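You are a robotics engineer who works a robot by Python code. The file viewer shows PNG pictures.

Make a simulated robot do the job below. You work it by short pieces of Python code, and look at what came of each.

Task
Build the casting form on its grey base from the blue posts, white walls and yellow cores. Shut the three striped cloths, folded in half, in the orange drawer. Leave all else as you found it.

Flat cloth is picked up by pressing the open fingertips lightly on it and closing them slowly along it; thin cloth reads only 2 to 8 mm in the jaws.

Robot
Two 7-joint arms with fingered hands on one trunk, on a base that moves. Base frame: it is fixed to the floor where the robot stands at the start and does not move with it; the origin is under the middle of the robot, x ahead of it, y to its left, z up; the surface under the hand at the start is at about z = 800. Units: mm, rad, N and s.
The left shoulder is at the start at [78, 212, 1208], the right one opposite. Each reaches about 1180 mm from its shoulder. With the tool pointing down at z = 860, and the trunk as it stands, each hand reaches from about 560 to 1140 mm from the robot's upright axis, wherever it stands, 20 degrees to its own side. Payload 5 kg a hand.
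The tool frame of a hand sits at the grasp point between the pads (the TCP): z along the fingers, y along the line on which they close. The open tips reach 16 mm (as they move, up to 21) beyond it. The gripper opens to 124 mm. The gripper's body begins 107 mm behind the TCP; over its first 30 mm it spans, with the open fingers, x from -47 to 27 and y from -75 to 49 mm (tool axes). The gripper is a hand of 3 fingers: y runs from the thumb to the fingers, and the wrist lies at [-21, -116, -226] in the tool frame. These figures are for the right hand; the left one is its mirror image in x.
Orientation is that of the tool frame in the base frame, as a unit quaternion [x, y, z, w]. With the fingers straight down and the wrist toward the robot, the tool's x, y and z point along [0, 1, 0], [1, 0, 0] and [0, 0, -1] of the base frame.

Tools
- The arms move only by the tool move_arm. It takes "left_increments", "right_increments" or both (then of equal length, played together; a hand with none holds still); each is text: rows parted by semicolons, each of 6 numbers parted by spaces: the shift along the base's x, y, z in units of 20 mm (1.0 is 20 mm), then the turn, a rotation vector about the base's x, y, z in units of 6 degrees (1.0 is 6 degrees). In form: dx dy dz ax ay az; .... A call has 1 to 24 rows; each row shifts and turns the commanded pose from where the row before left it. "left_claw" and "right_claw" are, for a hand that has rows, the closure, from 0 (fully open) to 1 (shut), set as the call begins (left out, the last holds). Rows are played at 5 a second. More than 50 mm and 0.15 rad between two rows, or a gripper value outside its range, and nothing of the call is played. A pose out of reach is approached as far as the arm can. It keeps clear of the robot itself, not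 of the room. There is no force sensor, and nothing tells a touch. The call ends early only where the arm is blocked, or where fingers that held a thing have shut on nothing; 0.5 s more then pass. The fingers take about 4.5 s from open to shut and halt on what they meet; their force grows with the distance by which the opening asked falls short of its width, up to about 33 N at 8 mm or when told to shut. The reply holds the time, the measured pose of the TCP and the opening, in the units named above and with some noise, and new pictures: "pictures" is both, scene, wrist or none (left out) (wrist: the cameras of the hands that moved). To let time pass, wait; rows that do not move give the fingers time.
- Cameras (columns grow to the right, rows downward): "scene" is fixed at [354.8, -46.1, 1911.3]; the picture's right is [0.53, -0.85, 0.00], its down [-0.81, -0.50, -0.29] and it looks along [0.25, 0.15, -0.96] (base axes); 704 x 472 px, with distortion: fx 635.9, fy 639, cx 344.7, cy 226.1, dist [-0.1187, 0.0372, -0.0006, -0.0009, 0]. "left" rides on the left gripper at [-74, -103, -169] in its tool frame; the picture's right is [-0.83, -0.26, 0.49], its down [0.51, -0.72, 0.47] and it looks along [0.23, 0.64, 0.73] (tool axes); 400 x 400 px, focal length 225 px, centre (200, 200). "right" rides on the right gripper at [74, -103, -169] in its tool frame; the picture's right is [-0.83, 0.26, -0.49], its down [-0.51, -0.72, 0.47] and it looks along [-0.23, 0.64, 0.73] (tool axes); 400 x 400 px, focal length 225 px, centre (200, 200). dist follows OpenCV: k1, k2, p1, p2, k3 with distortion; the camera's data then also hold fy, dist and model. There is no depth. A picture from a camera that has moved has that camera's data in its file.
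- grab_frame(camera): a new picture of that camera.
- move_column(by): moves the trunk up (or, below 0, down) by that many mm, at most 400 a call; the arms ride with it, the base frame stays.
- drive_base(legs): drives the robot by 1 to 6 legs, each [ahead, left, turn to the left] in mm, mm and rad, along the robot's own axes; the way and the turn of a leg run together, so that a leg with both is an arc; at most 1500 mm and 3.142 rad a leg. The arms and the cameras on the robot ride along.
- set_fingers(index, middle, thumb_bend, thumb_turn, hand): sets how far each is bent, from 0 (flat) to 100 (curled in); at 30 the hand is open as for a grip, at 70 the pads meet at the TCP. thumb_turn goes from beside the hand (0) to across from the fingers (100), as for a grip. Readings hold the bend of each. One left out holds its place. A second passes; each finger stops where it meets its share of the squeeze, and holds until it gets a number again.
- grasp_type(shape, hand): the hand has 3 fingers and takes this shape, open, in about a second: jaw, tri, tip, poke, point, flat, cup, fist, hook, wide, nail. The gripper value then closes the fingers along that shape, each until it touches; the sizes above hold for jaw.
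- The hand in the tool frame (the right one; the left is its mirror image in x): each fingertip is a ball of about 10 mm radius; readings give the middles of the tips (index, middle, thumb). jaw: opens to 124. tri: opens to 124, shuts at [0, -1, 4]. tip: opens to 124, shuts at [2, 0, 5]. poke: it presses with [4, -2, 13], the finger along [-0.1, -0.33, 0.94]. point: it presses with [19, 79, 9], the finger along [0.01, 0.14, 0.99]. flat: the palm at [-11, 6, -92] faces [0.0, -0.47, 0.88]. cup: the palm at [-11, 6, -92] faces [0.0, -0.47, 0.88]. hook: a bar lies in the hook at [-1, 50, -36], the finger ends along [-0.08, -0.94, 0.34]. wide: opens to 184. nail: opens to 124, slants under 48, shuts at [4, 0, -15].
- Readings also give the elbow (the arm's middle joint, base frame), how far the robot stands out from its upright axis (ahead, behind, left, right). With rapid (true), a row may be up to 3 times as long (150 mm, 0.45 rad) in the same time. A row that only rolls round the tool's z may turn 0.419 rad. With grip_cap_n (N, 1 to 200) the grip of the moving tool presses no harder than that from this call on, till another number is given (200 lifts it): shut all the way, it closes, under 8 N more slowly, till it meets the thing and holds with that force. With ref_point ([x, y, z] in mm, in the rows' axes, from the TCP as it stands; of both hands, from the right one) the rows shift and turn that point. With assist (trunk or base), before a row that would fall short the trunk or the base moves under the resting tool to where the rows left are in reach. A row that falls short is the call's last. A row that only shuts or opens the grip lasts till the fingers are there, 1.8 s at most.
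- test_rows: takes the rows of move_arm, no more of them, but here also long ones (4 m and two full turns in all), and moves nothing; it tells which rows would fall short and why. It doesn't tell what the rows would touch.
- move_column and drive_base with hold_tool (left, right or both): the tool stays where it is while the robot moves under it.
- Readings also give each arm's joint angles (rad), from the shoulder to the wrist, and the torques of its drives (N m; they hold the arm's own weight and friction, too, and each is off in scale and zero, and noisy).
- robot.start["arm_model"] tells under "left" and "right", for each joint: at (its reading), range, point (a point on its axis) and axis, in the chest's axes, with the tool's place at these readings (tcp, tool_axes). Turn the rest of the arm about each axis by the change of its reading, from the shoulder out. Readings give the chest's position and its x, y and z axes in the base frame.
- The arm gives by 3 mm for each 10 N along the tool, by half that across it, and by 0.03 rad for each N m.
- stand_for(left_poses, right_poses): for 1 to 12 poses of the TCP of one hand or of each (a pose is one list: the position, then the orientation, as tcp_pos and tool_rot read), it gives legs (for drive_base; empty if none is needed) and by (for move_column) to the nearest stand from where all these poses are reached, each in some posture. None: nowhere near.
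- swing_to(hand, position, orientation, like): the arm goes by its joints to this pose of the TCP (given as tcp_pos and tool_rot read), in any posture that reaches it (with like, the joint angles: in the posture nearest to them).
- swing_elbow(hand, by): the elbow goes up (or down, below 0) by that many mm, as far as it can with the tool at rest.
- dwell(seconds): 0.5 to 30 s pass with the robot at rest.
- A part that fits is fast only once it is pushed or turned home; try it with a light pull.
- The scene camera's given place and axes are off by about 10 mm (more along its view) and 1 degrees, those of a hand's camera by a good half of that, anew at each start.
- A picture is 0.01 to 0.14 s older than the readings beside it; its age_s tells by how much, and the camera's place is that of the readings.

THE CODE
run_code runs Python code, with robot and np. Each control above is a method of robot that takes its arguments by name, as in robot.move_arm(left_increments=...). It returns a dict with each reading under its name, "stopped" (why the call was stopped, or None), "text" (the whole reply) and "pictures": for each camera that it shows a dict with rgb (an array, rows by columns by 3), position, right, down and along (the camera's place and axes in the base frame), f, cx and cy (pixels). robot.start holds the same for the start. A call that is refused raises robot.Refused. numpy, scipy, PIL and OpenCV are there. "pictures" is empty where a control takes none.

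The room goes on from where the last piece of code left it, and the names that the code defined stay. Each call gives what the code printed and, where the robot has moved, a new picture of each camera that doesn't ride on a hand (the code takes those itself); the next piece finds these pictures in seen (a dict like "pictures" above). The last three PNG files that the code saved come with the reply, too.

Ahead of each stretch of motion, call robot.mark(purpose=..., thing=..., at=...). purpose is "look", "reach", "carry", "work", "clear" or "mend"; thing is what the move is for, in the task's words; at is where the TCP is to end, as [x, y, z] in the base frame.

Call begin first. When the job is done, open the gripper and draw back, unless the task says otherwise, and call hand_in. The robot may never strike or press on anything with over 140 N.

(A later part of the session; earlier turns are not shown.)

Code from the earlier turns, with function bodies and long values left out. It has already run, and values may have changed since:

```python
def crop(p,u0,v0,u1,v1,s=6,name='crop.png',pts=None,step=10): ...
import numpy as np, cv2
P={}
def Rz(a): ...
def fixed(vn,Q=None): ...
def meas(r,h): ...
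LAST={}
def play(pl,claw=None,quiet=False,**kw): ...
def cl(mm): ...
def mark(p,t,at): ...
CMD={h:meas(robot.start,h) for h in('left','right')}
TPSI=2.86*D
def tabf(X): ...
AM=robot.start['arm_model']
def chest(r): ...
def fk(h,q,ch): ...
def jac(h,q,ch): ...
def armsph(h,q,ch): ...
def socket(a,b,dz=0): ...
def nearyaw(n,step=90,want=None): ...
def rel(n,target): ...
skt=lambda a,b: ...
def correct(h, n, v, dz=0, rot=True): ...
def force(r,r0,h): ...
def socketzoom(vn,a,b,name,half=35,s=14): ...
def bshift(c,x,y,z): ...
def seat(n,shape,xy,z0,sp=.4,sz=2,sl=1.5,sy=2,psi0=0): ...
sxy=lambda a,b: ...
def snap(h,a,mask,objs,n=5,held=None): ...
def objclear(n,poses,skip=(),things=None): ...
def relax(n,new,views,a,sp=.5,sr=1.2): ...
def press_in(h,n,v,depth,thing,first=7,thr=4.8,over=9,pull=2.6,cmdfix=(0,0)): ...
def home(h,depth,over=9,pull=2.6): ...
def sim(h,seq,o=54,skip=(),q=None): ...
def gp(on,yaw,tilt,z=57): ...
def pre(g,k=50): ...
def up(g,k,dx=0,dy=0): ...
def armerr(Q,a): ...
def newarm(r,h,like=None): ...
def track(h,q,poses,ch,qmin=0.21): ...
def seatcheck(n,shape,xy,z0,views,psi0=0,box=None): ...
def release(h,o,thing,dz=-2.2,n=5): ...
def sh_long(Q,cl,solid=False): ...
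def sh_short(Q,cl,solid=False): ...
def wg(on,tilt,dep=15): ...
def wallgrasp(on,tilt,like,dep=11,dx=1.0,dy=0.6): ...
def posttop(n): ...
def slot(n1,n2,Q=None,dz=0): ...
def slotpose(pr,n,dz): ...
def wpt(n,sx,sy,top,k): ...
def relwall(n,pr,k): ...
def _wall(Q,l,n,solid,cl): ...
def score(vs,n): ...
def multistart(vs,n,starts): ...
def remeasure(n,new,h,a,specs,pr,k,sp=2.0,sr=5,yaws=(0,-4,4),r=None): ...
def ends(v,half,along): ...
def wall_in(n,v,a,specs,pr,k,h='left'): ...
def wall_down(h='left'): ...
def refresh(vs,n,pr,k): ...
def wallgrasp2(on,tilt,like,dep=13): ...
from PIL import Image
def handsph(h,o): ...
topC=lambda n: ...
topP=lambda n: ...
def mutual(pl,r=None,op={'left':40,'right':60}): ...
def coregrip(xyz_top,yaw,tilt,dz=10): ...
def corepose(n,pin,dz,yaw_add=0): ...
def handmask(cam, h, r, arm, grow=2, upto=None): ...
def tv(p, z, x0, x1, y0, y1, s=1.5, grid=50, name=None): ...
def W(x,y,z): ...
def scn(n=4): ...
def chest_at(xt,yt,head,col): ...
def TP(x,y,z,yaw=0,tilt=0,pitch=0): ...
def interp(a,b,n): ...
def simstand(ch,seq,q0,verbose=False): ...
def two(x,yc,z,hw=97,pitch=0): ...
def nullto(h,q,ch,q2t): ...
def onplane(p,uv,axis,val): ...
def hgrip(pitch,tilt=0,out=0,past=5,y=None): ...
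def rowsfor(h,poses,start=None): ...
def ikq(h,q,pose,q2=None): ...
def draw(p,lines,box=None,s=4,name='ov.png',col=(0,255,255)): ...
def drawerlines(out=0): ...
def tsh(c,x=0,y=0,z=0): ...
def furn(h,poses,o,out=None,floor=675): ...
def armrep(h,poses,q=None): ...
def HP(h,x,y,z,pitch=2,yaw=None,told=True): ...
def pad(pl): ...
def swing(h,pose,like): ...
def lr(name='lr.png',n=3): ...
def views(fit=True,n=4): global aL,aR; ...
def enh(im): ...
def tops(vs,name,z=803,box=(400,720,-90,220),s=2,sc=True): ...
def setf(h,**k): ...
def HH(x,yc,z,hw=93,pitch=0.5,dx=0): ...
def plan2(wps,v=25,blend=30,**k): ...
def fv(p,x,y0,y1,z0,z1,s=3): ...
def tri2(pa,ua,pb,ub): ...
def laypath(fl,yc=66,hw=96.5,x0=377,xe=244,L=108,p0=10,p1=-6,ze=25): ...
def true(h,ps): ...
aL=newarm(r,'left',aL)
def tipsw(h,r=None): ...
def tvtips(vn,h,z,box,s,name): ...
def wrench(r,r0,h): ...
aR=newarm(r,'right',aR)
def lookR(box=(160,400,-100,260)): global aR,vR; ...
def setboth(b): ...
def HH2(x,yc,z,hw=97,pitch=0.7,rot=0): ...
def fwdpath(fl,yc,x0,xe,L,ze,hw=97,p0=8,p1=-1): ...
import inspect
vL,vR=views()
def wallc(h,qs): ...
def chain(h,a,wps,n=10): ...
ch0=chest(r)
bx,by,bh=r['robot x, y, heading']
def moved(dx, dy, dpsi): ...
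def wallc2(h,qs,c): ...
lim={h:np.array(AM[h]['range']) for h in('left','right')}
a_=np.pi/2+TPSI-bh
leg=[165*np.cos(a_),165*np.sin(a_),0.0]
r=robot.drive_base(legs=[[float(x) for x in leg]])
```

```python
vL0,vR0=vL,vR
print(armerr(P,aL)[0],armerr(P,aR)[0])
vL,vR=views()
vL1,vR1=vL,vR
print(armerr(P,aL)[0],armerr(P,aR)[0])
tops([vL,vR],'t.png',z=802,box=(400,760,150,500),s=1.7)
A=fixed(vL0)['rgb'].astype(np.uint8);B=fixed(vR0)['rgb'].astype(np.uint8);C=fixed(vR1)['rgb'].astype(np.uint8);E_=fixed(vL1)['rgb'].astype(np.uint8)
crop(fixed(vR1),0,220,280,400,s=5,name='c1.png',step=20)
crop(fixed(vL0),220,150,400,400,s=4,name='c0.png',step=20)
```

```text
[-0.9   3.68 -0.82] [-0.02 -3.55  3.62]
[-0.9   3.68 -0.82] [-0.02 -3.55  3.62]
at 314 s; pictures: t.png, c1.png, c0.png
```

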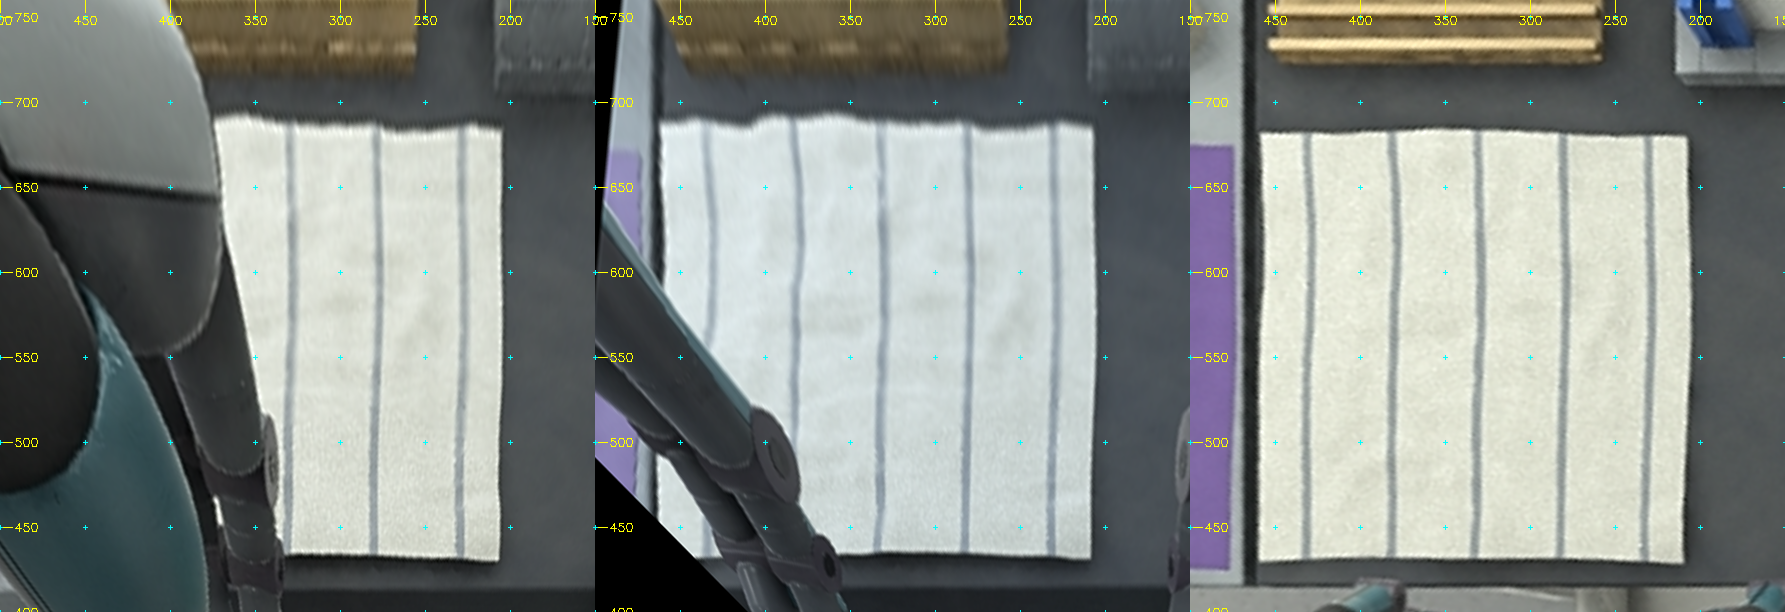

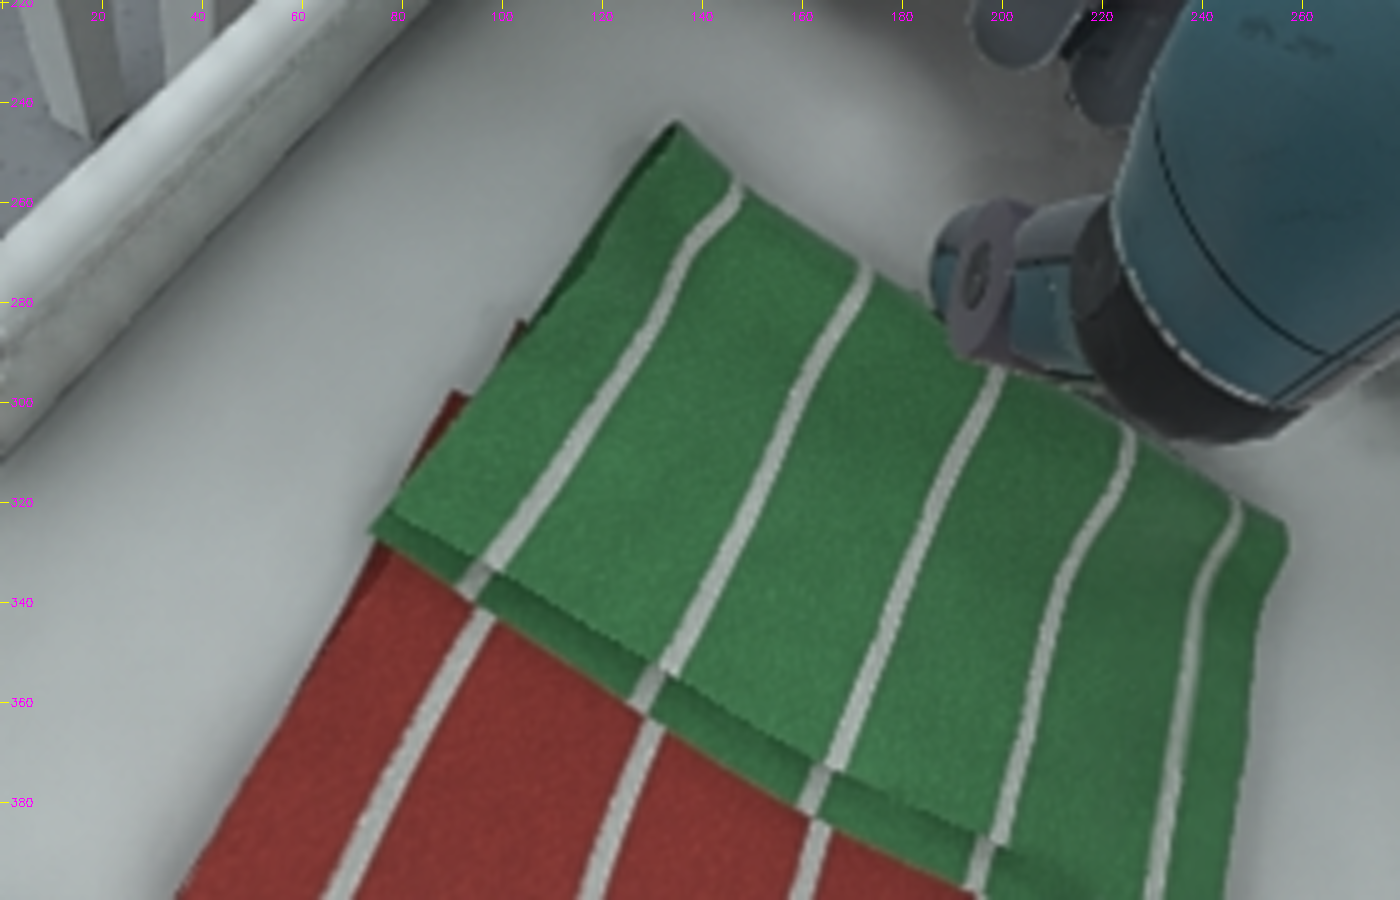

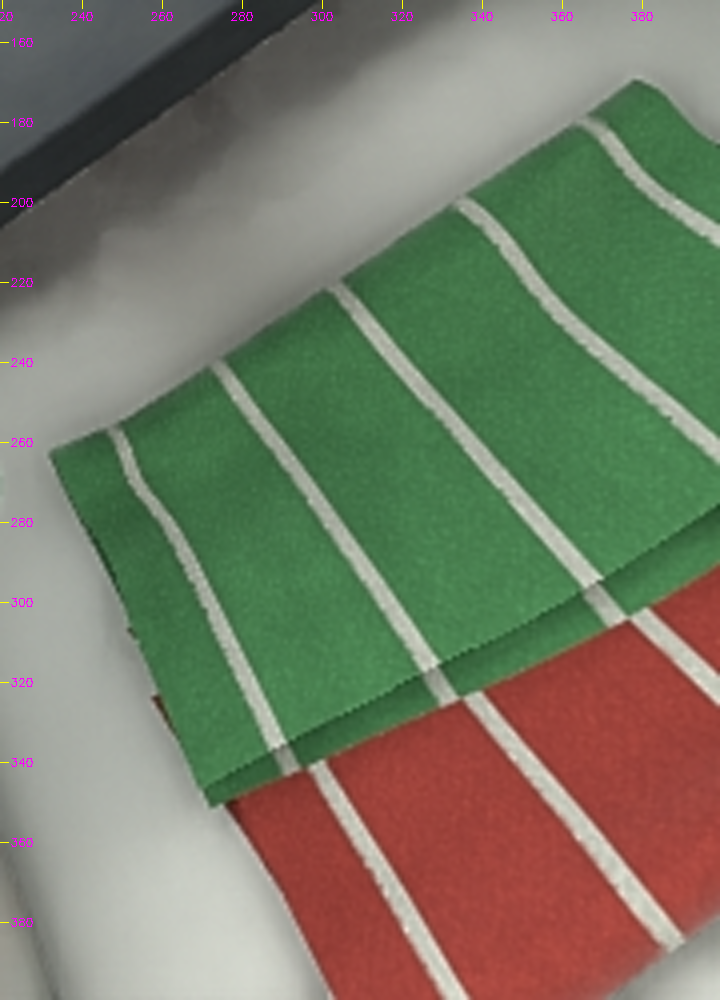

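```python
a=[(288.5,336),(327,315.5),(368,295),(292,342.5),(331.5,325.5),(374.5,305),(248,256),(273,240),(303,221),(335,200),(365,179.5)]
b=[(97.5,332.5),(133.5,353),(166,373),(93.5,338.5),(127.5,361),(161,382),(147,257),(173,273),(199,293),(225,305),(246.5,320)]
for u,v in zip(a,b):
    o=tri2(fixed(vL0),u,fixed(vR1),v); print(tabf(o[0]).round(1) if isinstance(o,tuple) else tabf(o).round(1), o[1:] if isinstance(o,tuple) else '')
wps=[HH2(440,285,858,96.5,0.7),HH2(545,326,850,96.5,0.7),{'left':HP('left',564.5,428,833,0.55),'right':HP('right',563.5,234.5,833,1.0)}]
pl=plan2(wps,v=24,blend=40)
for h in pl:
    print(h,furn(h,true(h,pl[h]),90)); armrep(h,pl[h]); print(pl[h][-1][0])
print(len(pl['left']), mutual(pl,op={'left':90,'right':90}))
```

```text
[276.2 163.3 688. ] (0.0,)
[273.2 113.  685.7] (0.3,)
[269.1  63.3 683. ] (0.2,)
[269.4 163.9 687.6] (0.4,)
[263.6 115.9 685.9] (0.8,)
[259.   65.6 682.6] (0.6,)
[388.2 152.  679.4] (1.1,)
[381.7 107.2 689.7] (0.1,)
[373.7  59.2 697.2] (3.2,)
[377.8   6.6 689.3] (2.3,)
[375.6 -39.8 688.7] (0.3,)
left {'top': 17}
left wall 647 drawer 245 table 195 qlim 52 maxstep 0.06 ik 0 q [ 1.3   0.62 -1.41  1.48  0.59 -0.99  1.07] elbow [ 173.  792. 1152.]
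[543.34 451.95 833.82]
right {'top': 17}
right wall 289 drawer 126 table 167 qlim 53 maxstep 0.07 ik 0 q [ 0.85  0.21 -0.55  1.38  0.28 -1.17  0.32] elbow [ 39.  46. 979.]
[551.11 265.87 829.38]
12 [22, 22, 22, 22, 22, 22, 22, 23, 23, 23, 23, 23]
at 314 s; pictures: none, as the robot has not moved
```

```python
r=play(pl,{'left':cl(90),'right':cl(90)},grip_cap_n=30)
r0=r
vL,vR=views()
tops([vL,vR],'t.png',z=802,box=(400,760,150,500),s=1.7)
lr()
print(tipsw('left'),tipsw('right'))
```

```text
t=316.8 left pos [543.7 451.5 833.7] err [ 0.36 -0.45 -0.12] rot [ 0.07 -0.08 -0.13] w 88.8 elbow [133.1, 800.0, 1153.1]
   q [1.297, 0.625, -1.415, 1.482, 0.59, -0.99, 1.068] tq [30.97, 4.71, 23.0, 4.96, -0.98, 0.77, 0.46] tips [[-9.1, 54.3, 5.5], [16.3, 54.9, 4.4], [1.5, -56.0, 3.8]]
t=316.8 right pos [551.2 265.6 828.5] err [ 0.09 -0.27 -0.88] rot [-0.03  0.14 -0.18] w 86.5 elbow [37.1, 47.1, 979.0]
   q [0.848, 0.211, -0.557, 1.381, 0.276, -1.173, 0.328] tq [37.94, -0.61, 9.55, 19.47, -0.89, 1.92, -0.18] tips [[8.5, 54.0, 4.5], [-15.5, 55.3, 4.4], [0.0, -54.5, 2.9]]
[[617.91 412.68 827.96]
 [621.21 437.87 829.1 ]
 [509.37 435.01 828.47]] [[616.49 248.17 828.42]
 [620.22 224.42 828.55]
 [509.4  228.7  828.4 ]]
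at 317 s; pictures: scene, t.png, lr.png
```

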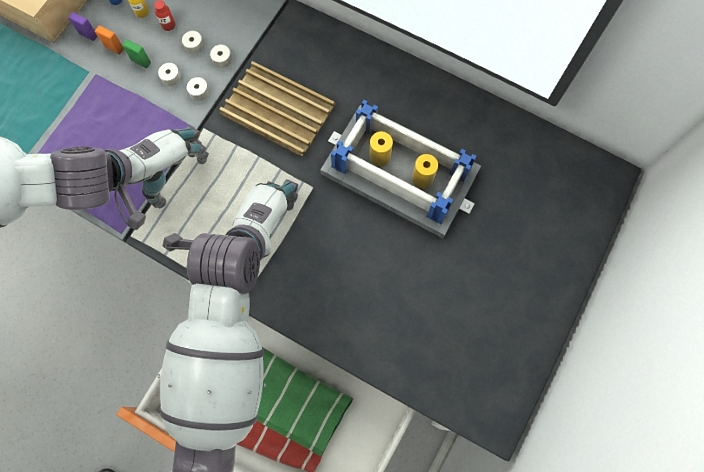

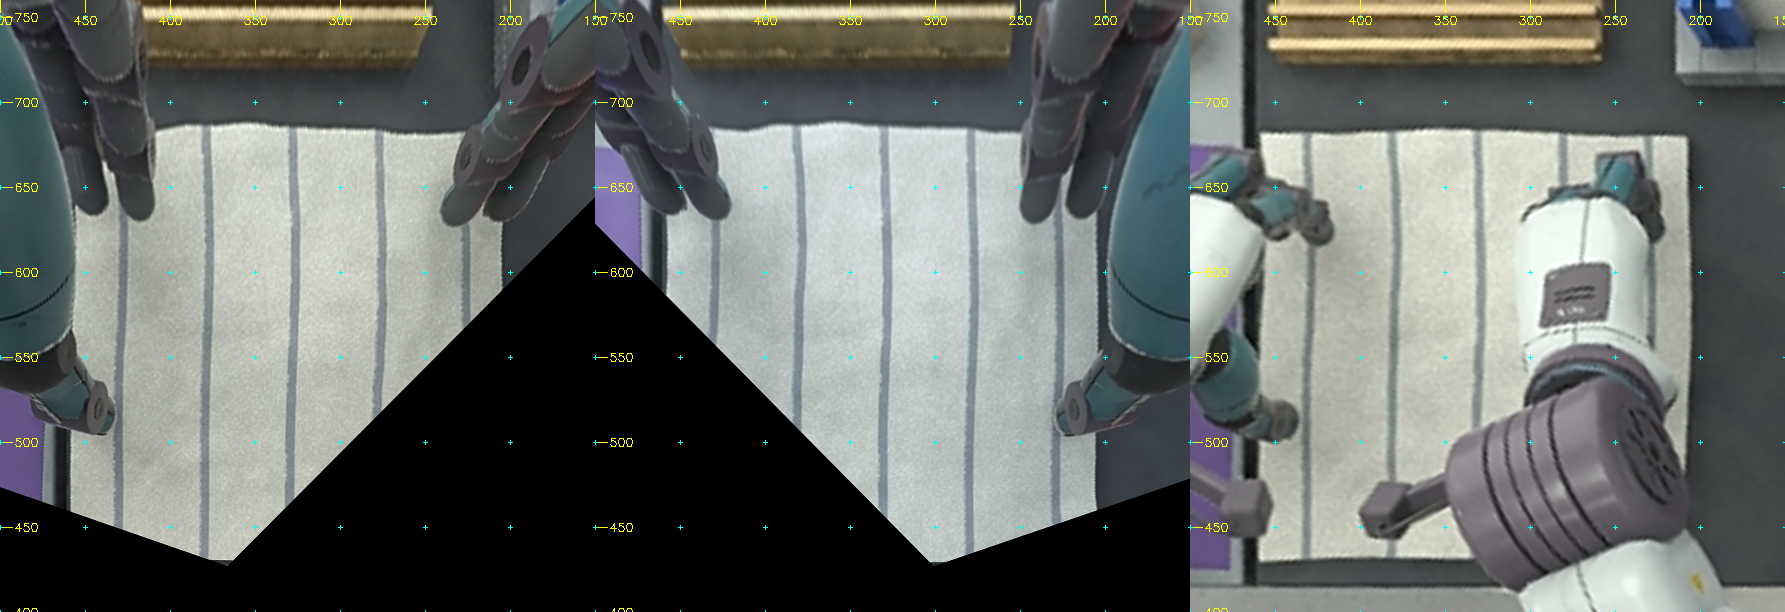

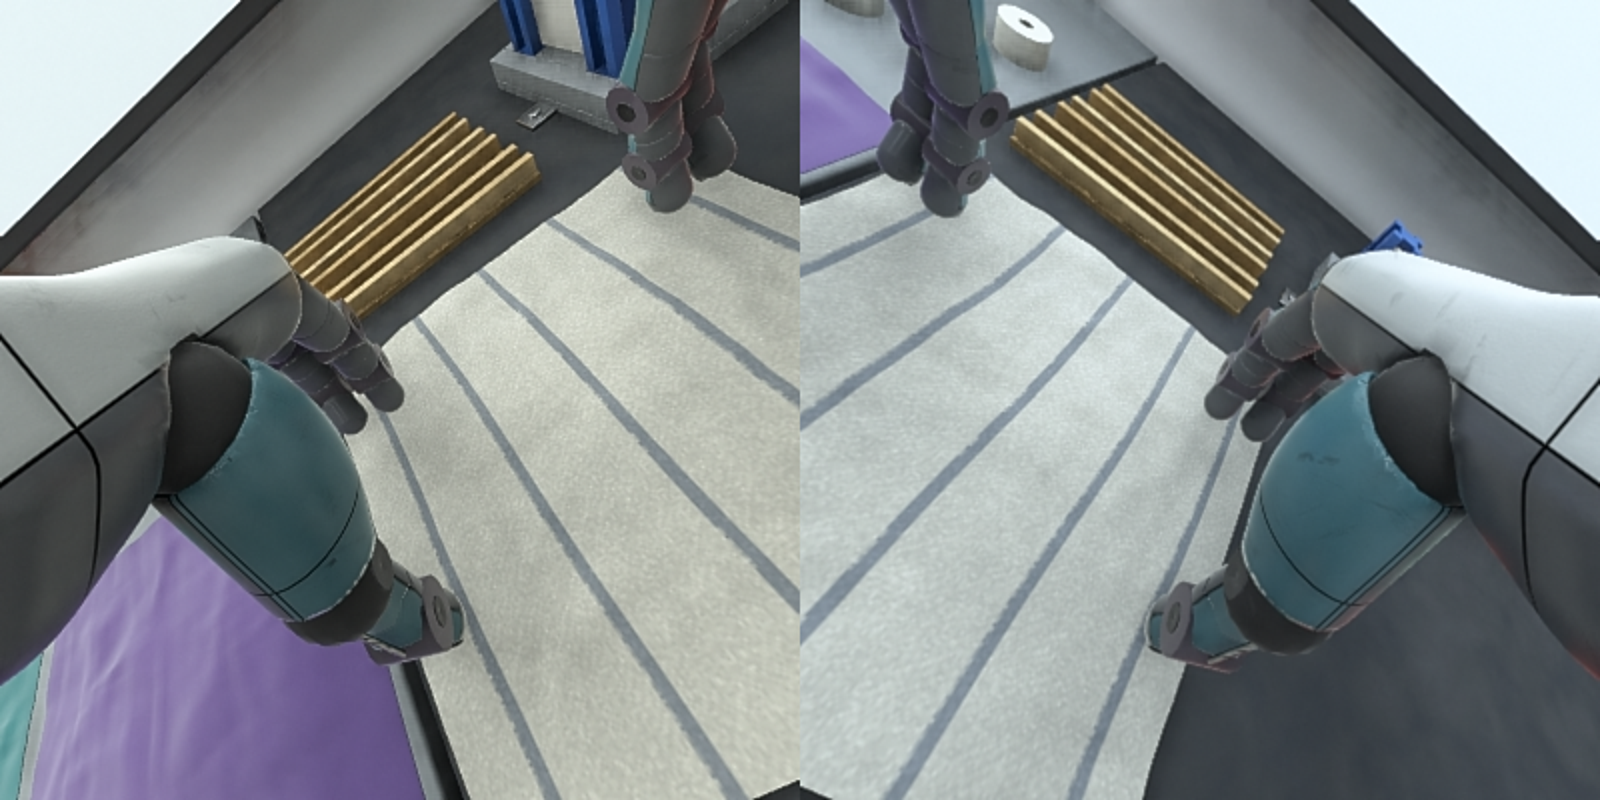

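```python
tg={'left':813.4,'right':809.8}
pl={}
for h in tg:
    c=CMD[h]; zs=[c[0][2]-7,tg[h]+7,tg[h]+3.5,tg[h]+1.2,tg[h]]
    pl[h]=[(np.array([c[0][0],c[0][1],z]),c[1]) for z in zs]
r=play(pl)
for h in tg: print(h,force(r,r0,h).round(1),tipsw(h))
lr()
```

```text
t=318.0 left pos [543.1 451.3 815.7] err [-0.24 -0.65  2.3 ] rot [-0.01 -0.16 -0.13] w 88.8 elbow [131.0, 793.9, 1144.0]
   q [1.272, 0.613, -1.414, 1.452, 0.569, -0.965, 1.072] tq [28.24, 4.17, 18.81, 4.16, -0.41, 0.36, 0.36] tips [[-9.1, 54.3, 5.5], [16.3, 54.9, 4.4], [0.7, -54.9, 4.2]]
t=318.0 right pos [550.8 265.7 813.7] err [-0.31 -0.17  3.9 ] rot [ 0.12  0.31 -0.18] w 86.5 elbow [35.1, 49.9, 977.0]
   q [0.841, 0.204, -0.559, 1.351, 0.272, -1.145, 0.323] tq [31.91, -0.74, 5.77, 13.07, -0.55, 0.23, -0.47] tips [[8.5, 54.0, 4.5], [-15.5, 55.3, 4.4], [0.0, -54.5, 2.9]]
left [ 0.2 -0.6 -5.1] [[617.91 412.68 827.96]
 [621.21 437.87 829.1 ]
 [510.38 434.09 828.08]]
right [  5.8   2.3 -12.7] [[616.49 248.17 828.42]
 [620.22 224.42 828.55]
 [509.4  228.7  828.4 ]]
at 318 s; pictures: scene, lr.png
```

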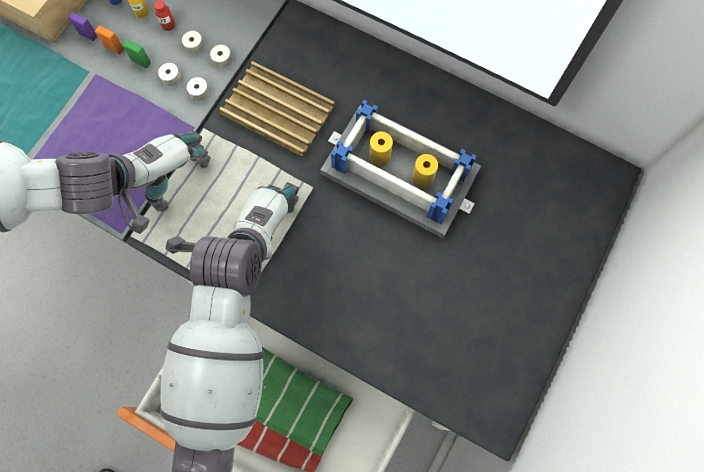

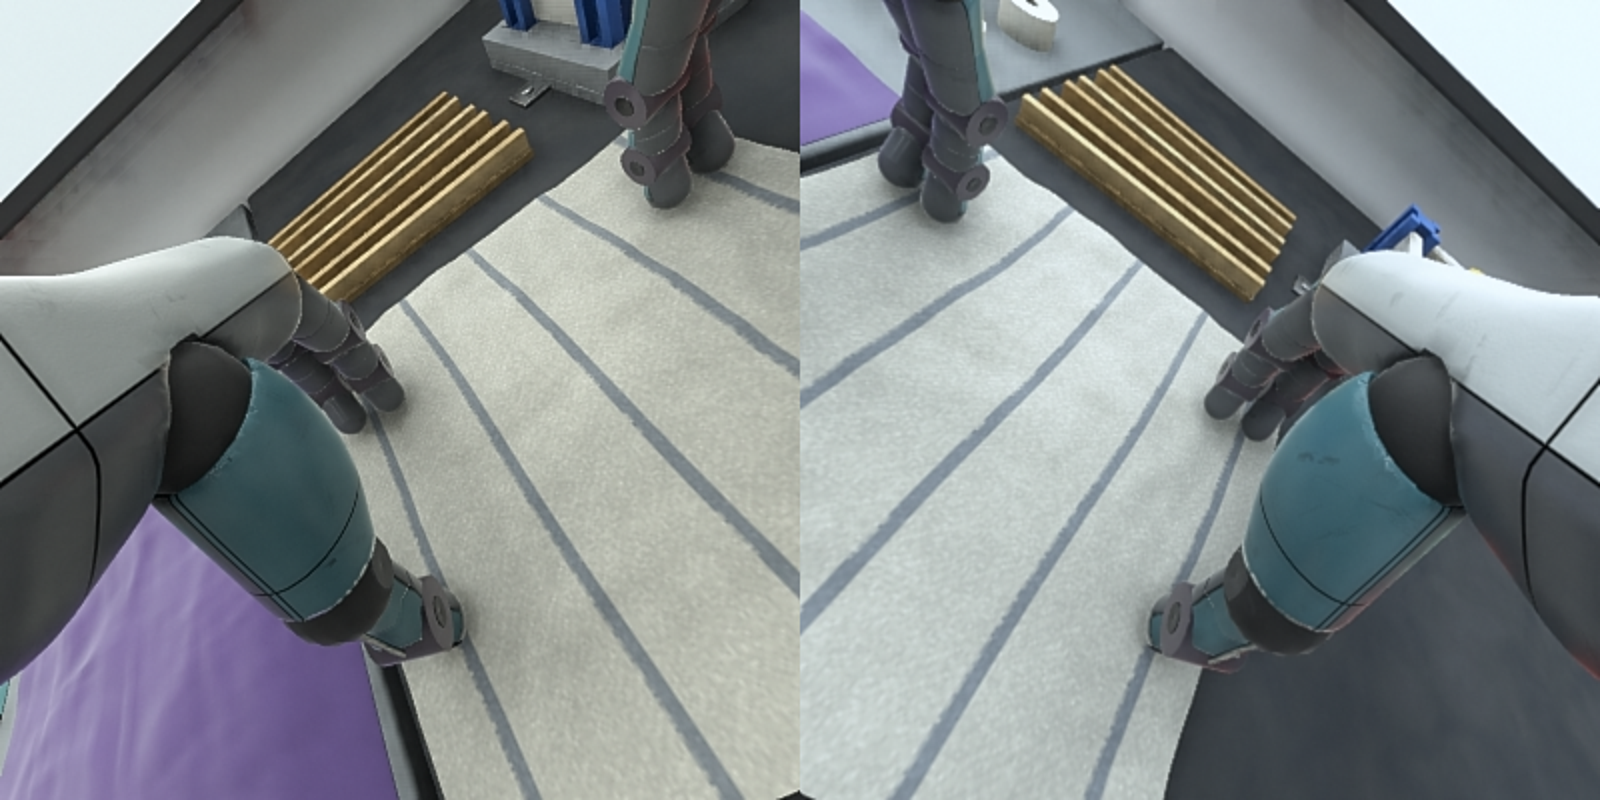

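```python
mark('work','white striped cloth',CMD['right'][0])
r=play({'left':[up(CMD['left'],-0.4)],'right':[up(CMD['right'],1.1)]})
for h in('left','right'): r=setf(h,index=52,middle=52,thumb_bend=52)
for h in tg: print(h,force(r,r0,h).round(1))
lr()
```

```text
t=318.7 left pos [543.3 451.3 815.6] err [-0.04 -0.65  2.6 ] rot [ 0.07 -0.08 -0.13] w 89.1 elbow [130.9, 794.0, 1143.2]
   q [1.274, 0.611, -1.414, 1.452, 0.571, -0.967, 1.068] tq [26.76, 4.16, 17.26, 4.57, -0.31, 0.31, 0.39] tips [[-9.1, 54.3, 5.5], [16.3, 54.9, 4.4], [0.1, -56.0, 3.3]]
t=318.7 right pos [550.9 265.7 813.9] err [-0.21 -0.17  3.  ] rot [ 0.02  0.55 -0.18] w 89.1 elbow [35.9, 50.0, 978.0]
   q [0.843, 0.204, -0.559, 1.351, 0.274, -1.148, 0.323] tq [30.91, 0.24, 5.95, 14.06, -0.53, 0.29, -0.38] tips [[8.5, 54.0, 4.5], [-15.5, 55.3, 4.4], [0.0, -55.3, 4.7]]
setf 320.0 None [52.0, 52.0, 53.0, 99.0] [[-9.4, 37.3, 5.1], [16.5, 38.2, 5.6], [-4.3, -35.5, 2.6]] [544.2, 450.7, 816.0] 57.4
setf 321.0 None [52.0, 51.0, 49.0, 99.0] [[8.8, 37.5, 5.1], [-15.4, 37.8, 5.1], [3.1, -45.0, 2.6]] [549.9, 264.9, 814.3] 68.6
left [ 0.3 -0.  -4.6]
right [ 7.2  3.3 -8.5]
at 321 s; pictures: scene, lr.png
```

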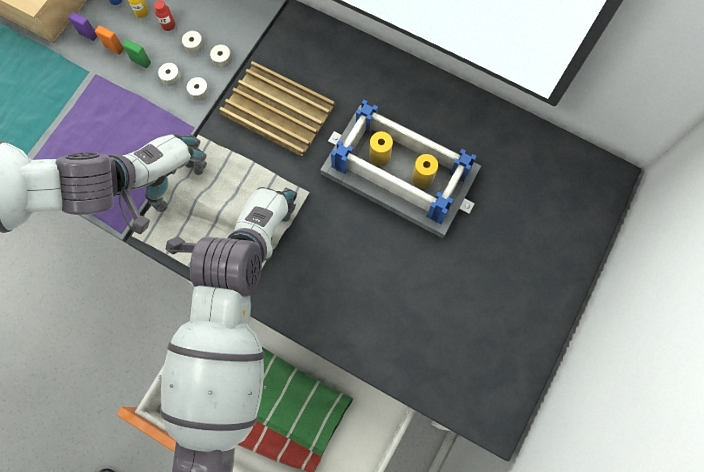

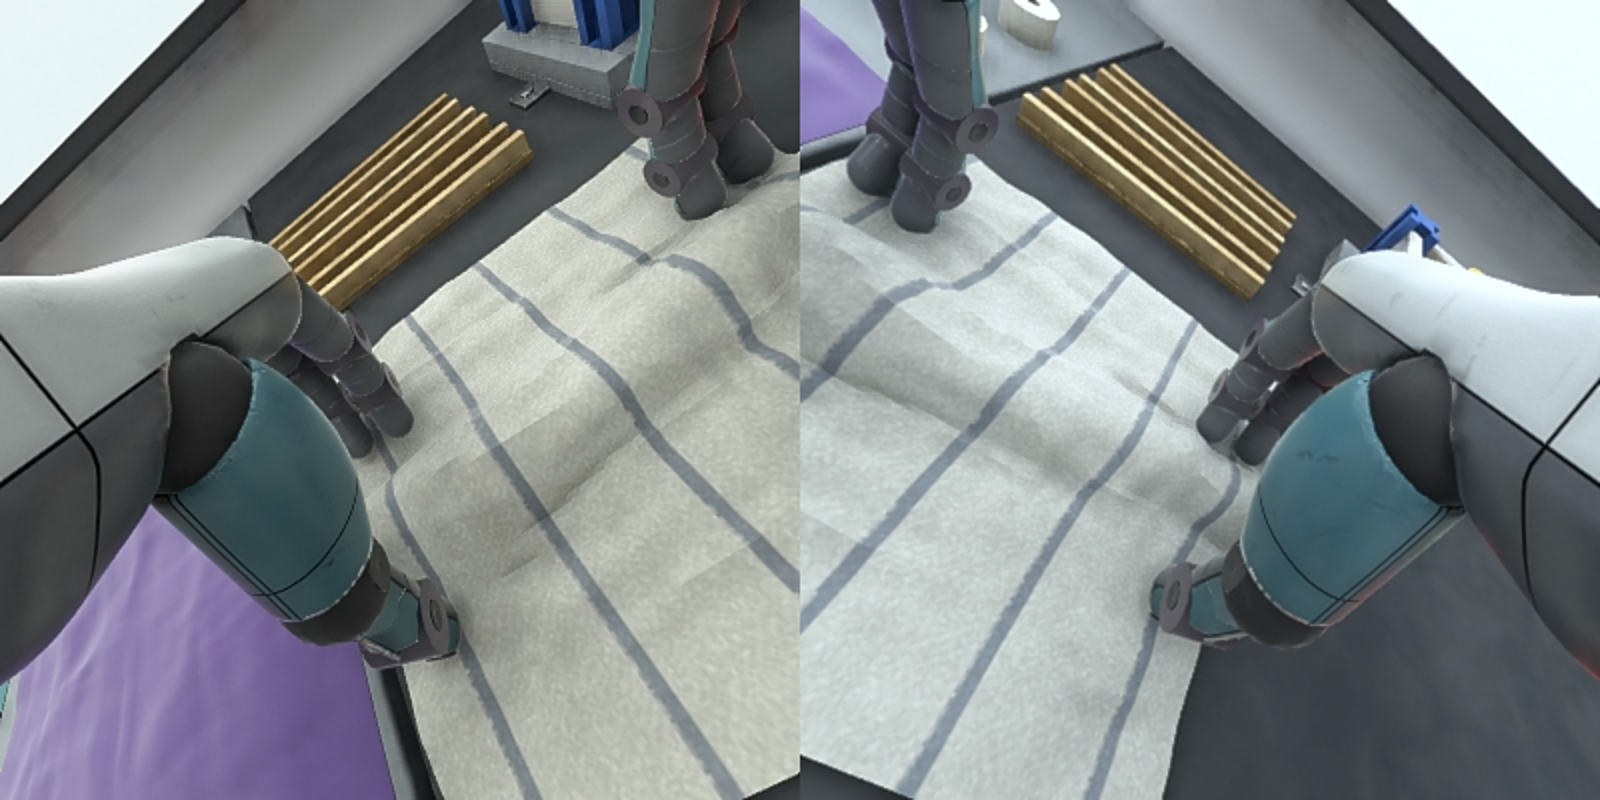

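```python
t0=tv(scn(3),802,400,740,170,490,2.2,50)
for h in('left','right'): r=setf(h,index=62,middle=62,thumb_bend=65)
for h in tg: print(h,force(r,r0,h).round(1))
vL,vR=views()
Image.fromarray(np.hstack([t0,tv(scn(3),802,400,740,170,490,2.2,50)])).save('t.png')
tops([vL,vR],'t2.png',z=802,box=(400,740,170,490),s=2.2,sc=False)
lr()
```

```text
setf 322.3 None [63.0, 63.0, 64.0, 100.0] [[-8.5, 21.7, 5.1], [14.9, 22.0, 5.1], [-5.6, -9.5, 2.3]] [542.5, 450.8, 816.0] 16.5
setf 323.6 None [62.0, 62.0, 63.0, 99.0] [[9.3, 22.3, 4.8], [-16.3, 22.8, 4.8], [4.1, -28.7, 4.5]] [549.0, 264.8, 815.9] 35.3
left [-1.   1.1 -5.7]
right [  9.4   2.4 -12.2]
at 324 s; pictures: scene, t.png, t2.png, lr.png
```

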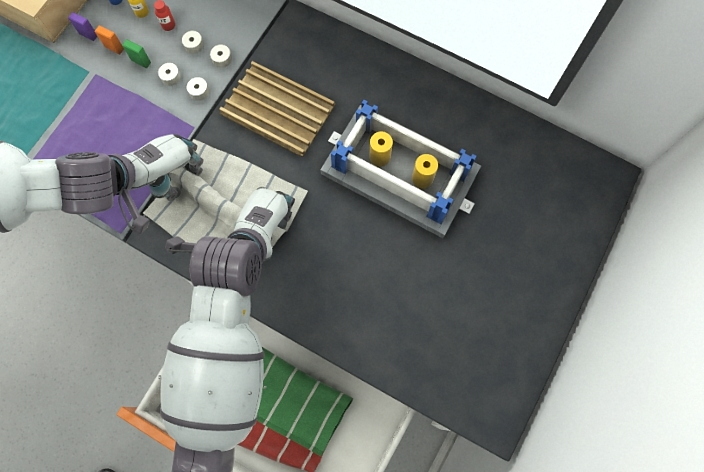

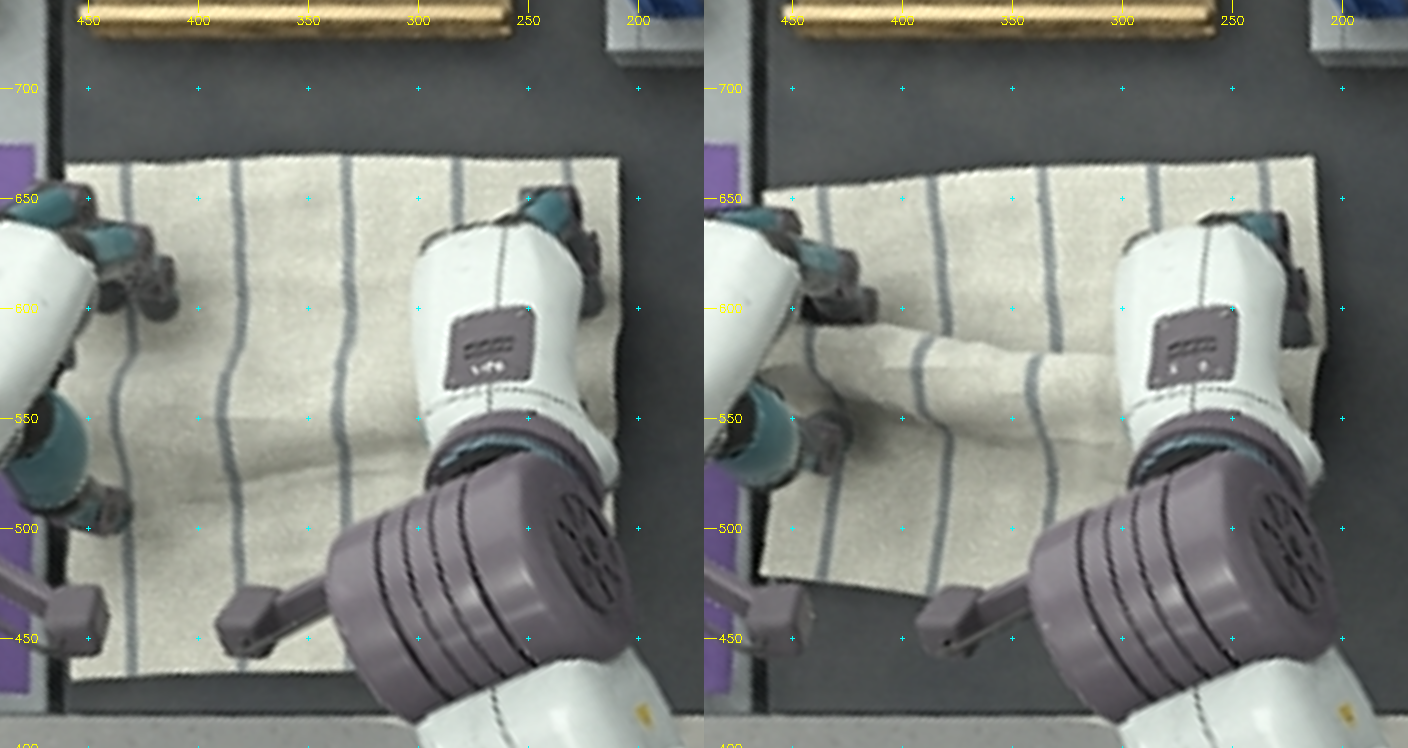

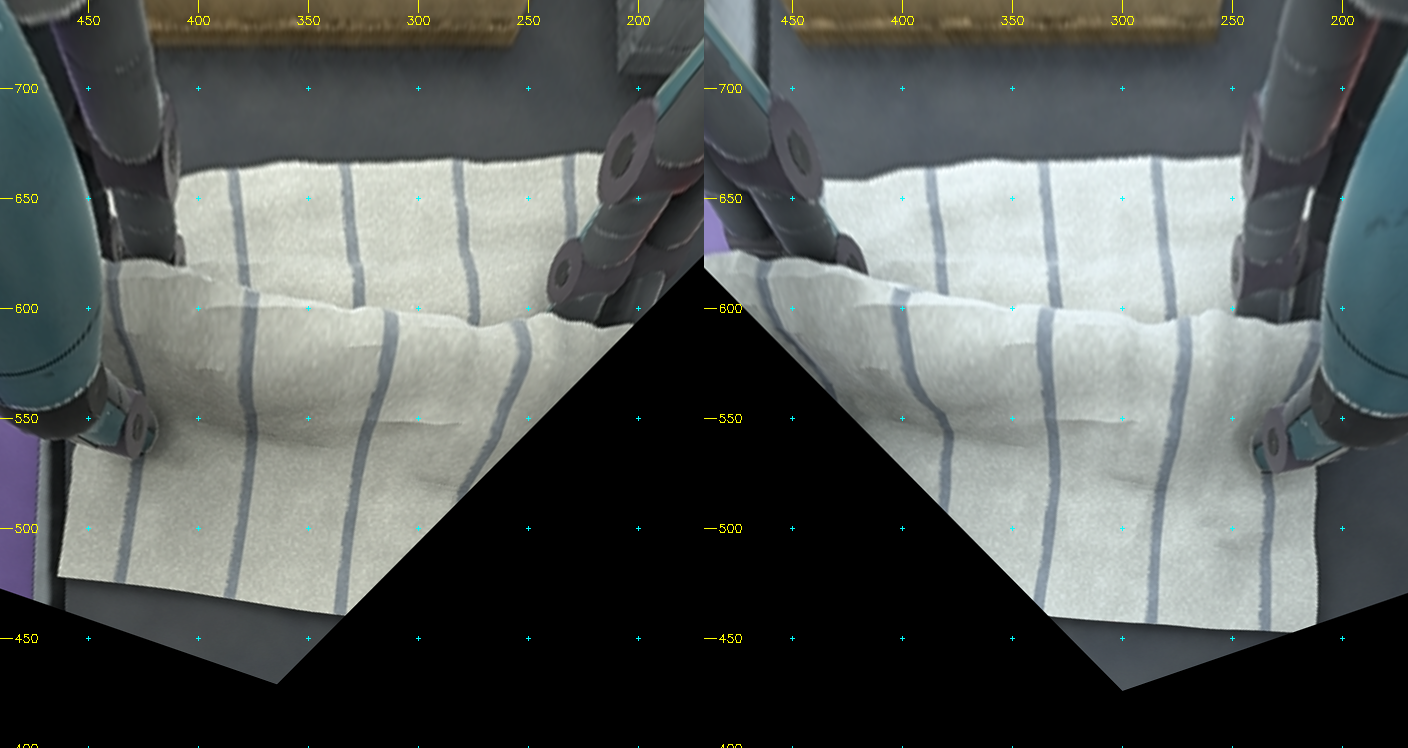

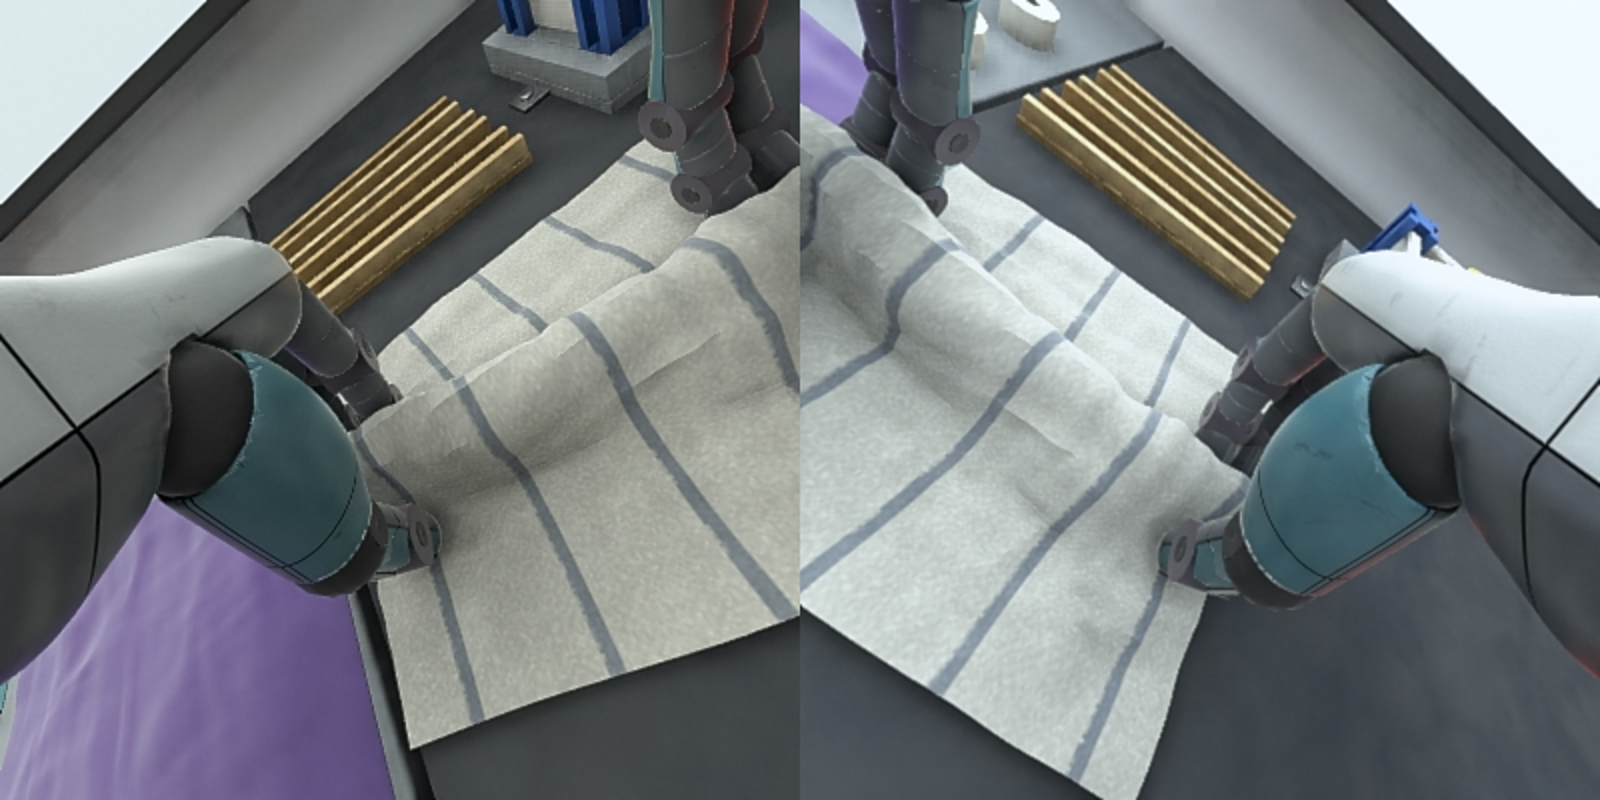

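```python
r=play({h:[up(CMD[h],5)]*7 for h in('left','right')},{'left':1.0,'right':1.0},grip_cap_n=14)
for h in tg: print(h,force(r,r0,h).round(1))
vL,vR=views()
tops([vL,vR],'t2.png',z=802,box=(400,740,170,490),s=1.8)
lr()
```

```text
t=325.8 left pos [544.1 451.6 820.1] err [ 0.76 -0.35  2.1 ] rot [-0.02 -0.32 -0.05] w 0.0 elbow [131.1, 795.8, 1145.2]
   q [1.276, 0.616, -1.41, 1.463, 0.571, -0.972, 1.07] tq [28.87, 4.57, 19.75, 4.65, -0.46, 0.46, 0.37] tips [[-8.1, 6.1, 6.2], [15.7, 6.2, 4.9], [-1.3, -11.5, 4.8]]
t=325.8 right pos [550.7 265.1 816.1] err [-0.41 -0.77  0.2 ] rot [ 0.14 -0.01 -0.18] w 0.0 elbow [34.1, 47.9, 976.0]
   q [0.838, 0.208, -0.557, 1.363, 0.271, -1.147, 0.325] tq [37.51, -0.78, 8.93, 19.59, -0.84, 1.87, -0.18] tips [[8.2, 3.1, 3.8], [-15.4, 1.7, 5.1], [0.4, -16.4, 3.8]]
left [-1.1 -0.1 -3.1]
right [-0.9  0.3  0. ]
at 326 s; pictures: scene, t2.png, lr.png
```

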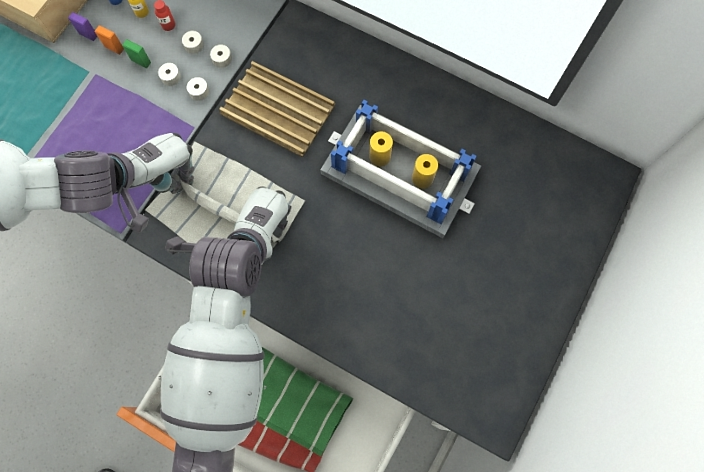

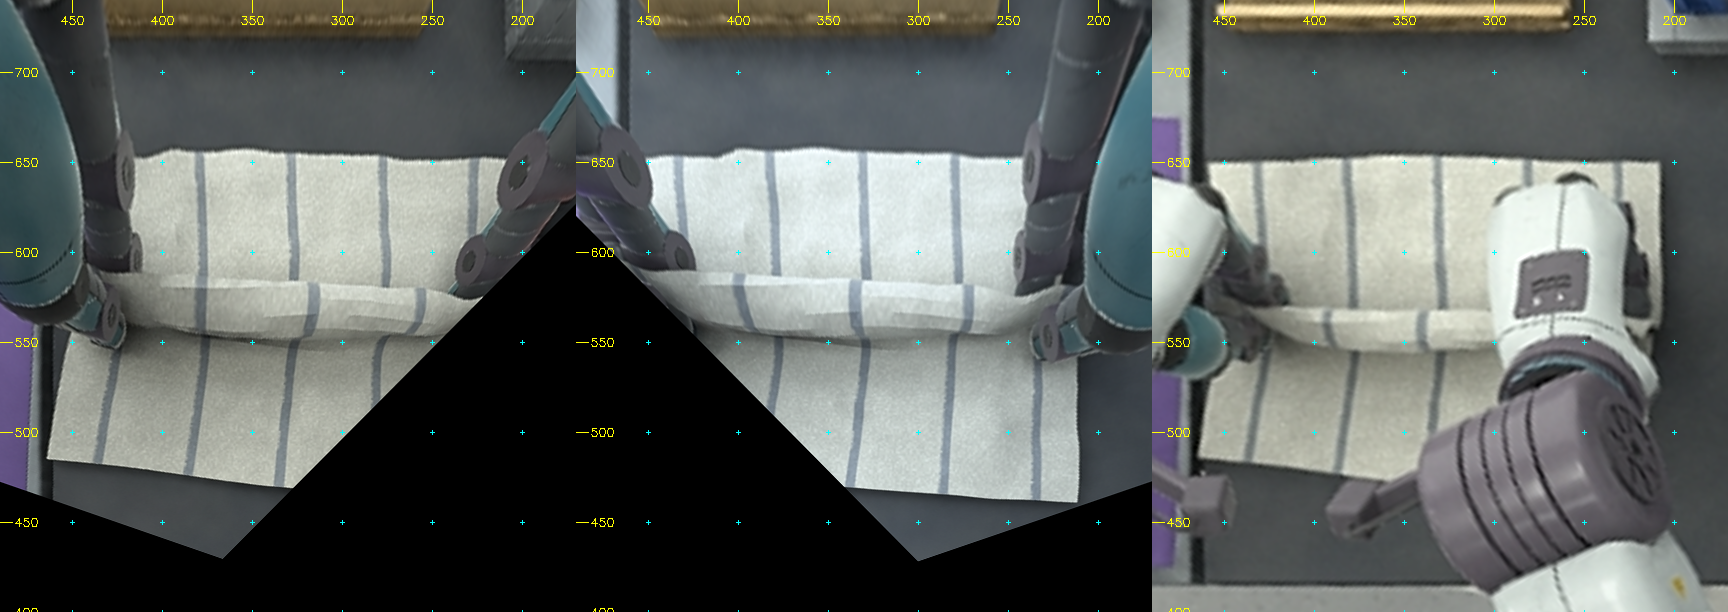

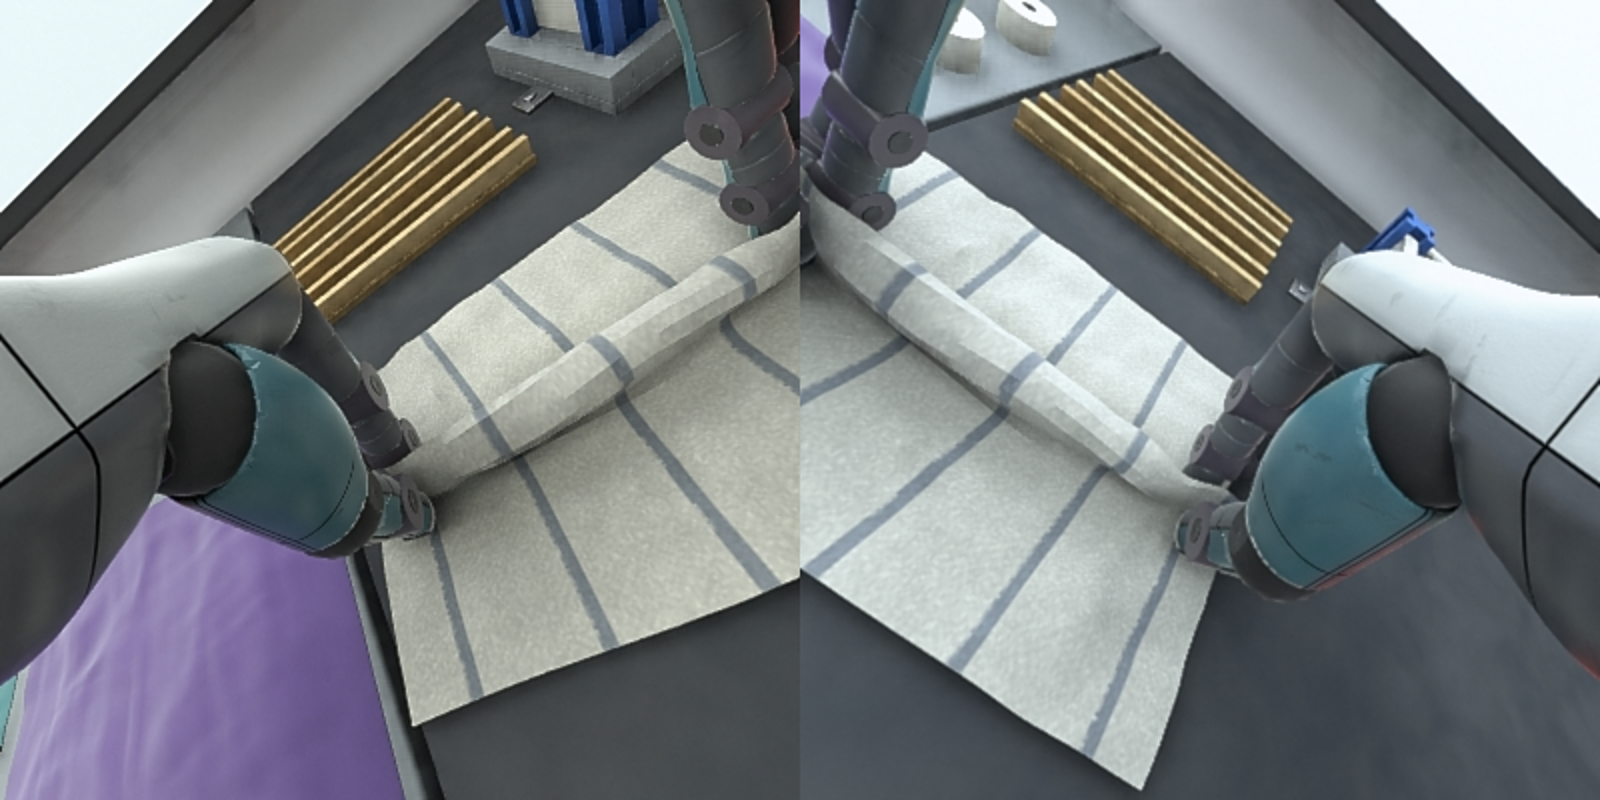

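```python
wps=[{h:up(CMD[h],25) for h in('left','right')},HH2(558,330,900,97,0.7),HH2(545,322,938,97,0.7)]
pl=plan2(wps,v=16,blend=25)
mark('carry','white striped cloth',HH2(346,80,715,97)['right'][0])
r=play(pl)
lr()
```

```text
t=328.3 left pos [524.4 442.2 938.7] err [ 0.09  0.21 -0.12] rot [ 0.08 -0.09 -0.13] w 0.0 elbow [138.0, 822.0, 1193.8]
   q [1.389, 0.682, -1.372, 1.66, 0.67, -1.154, 1.07] tq [31.76, 3.84, 24.82, 4.26, -0.99, 0.64, 0.37] tips [[-8.1, 6.1, 6.2], [15.1, 4.9, 4.4], [-1.3, -11.5, 4.8]]
t=328.3 right pos [533.3 254.8 934.1] err [ 0.19 -0.66 -0.28] rot [ 0.    0.   -0.18] w 0.0 elbow [51.0, 29.0, 996.1]
   q [0.892, 0.244, -0.515, 1.569, 0.319, -1.391, 0.333] tq [38.44, -0.32, 9.55, 17.59, -0.81, 1.64, -0.28] tips [[8.2, 3.1, 3.8], [-15.4, 1.7, 5.1], [0.4, -16.4, 3.8]]
at 329 s; pictures: scene, lr.png
```

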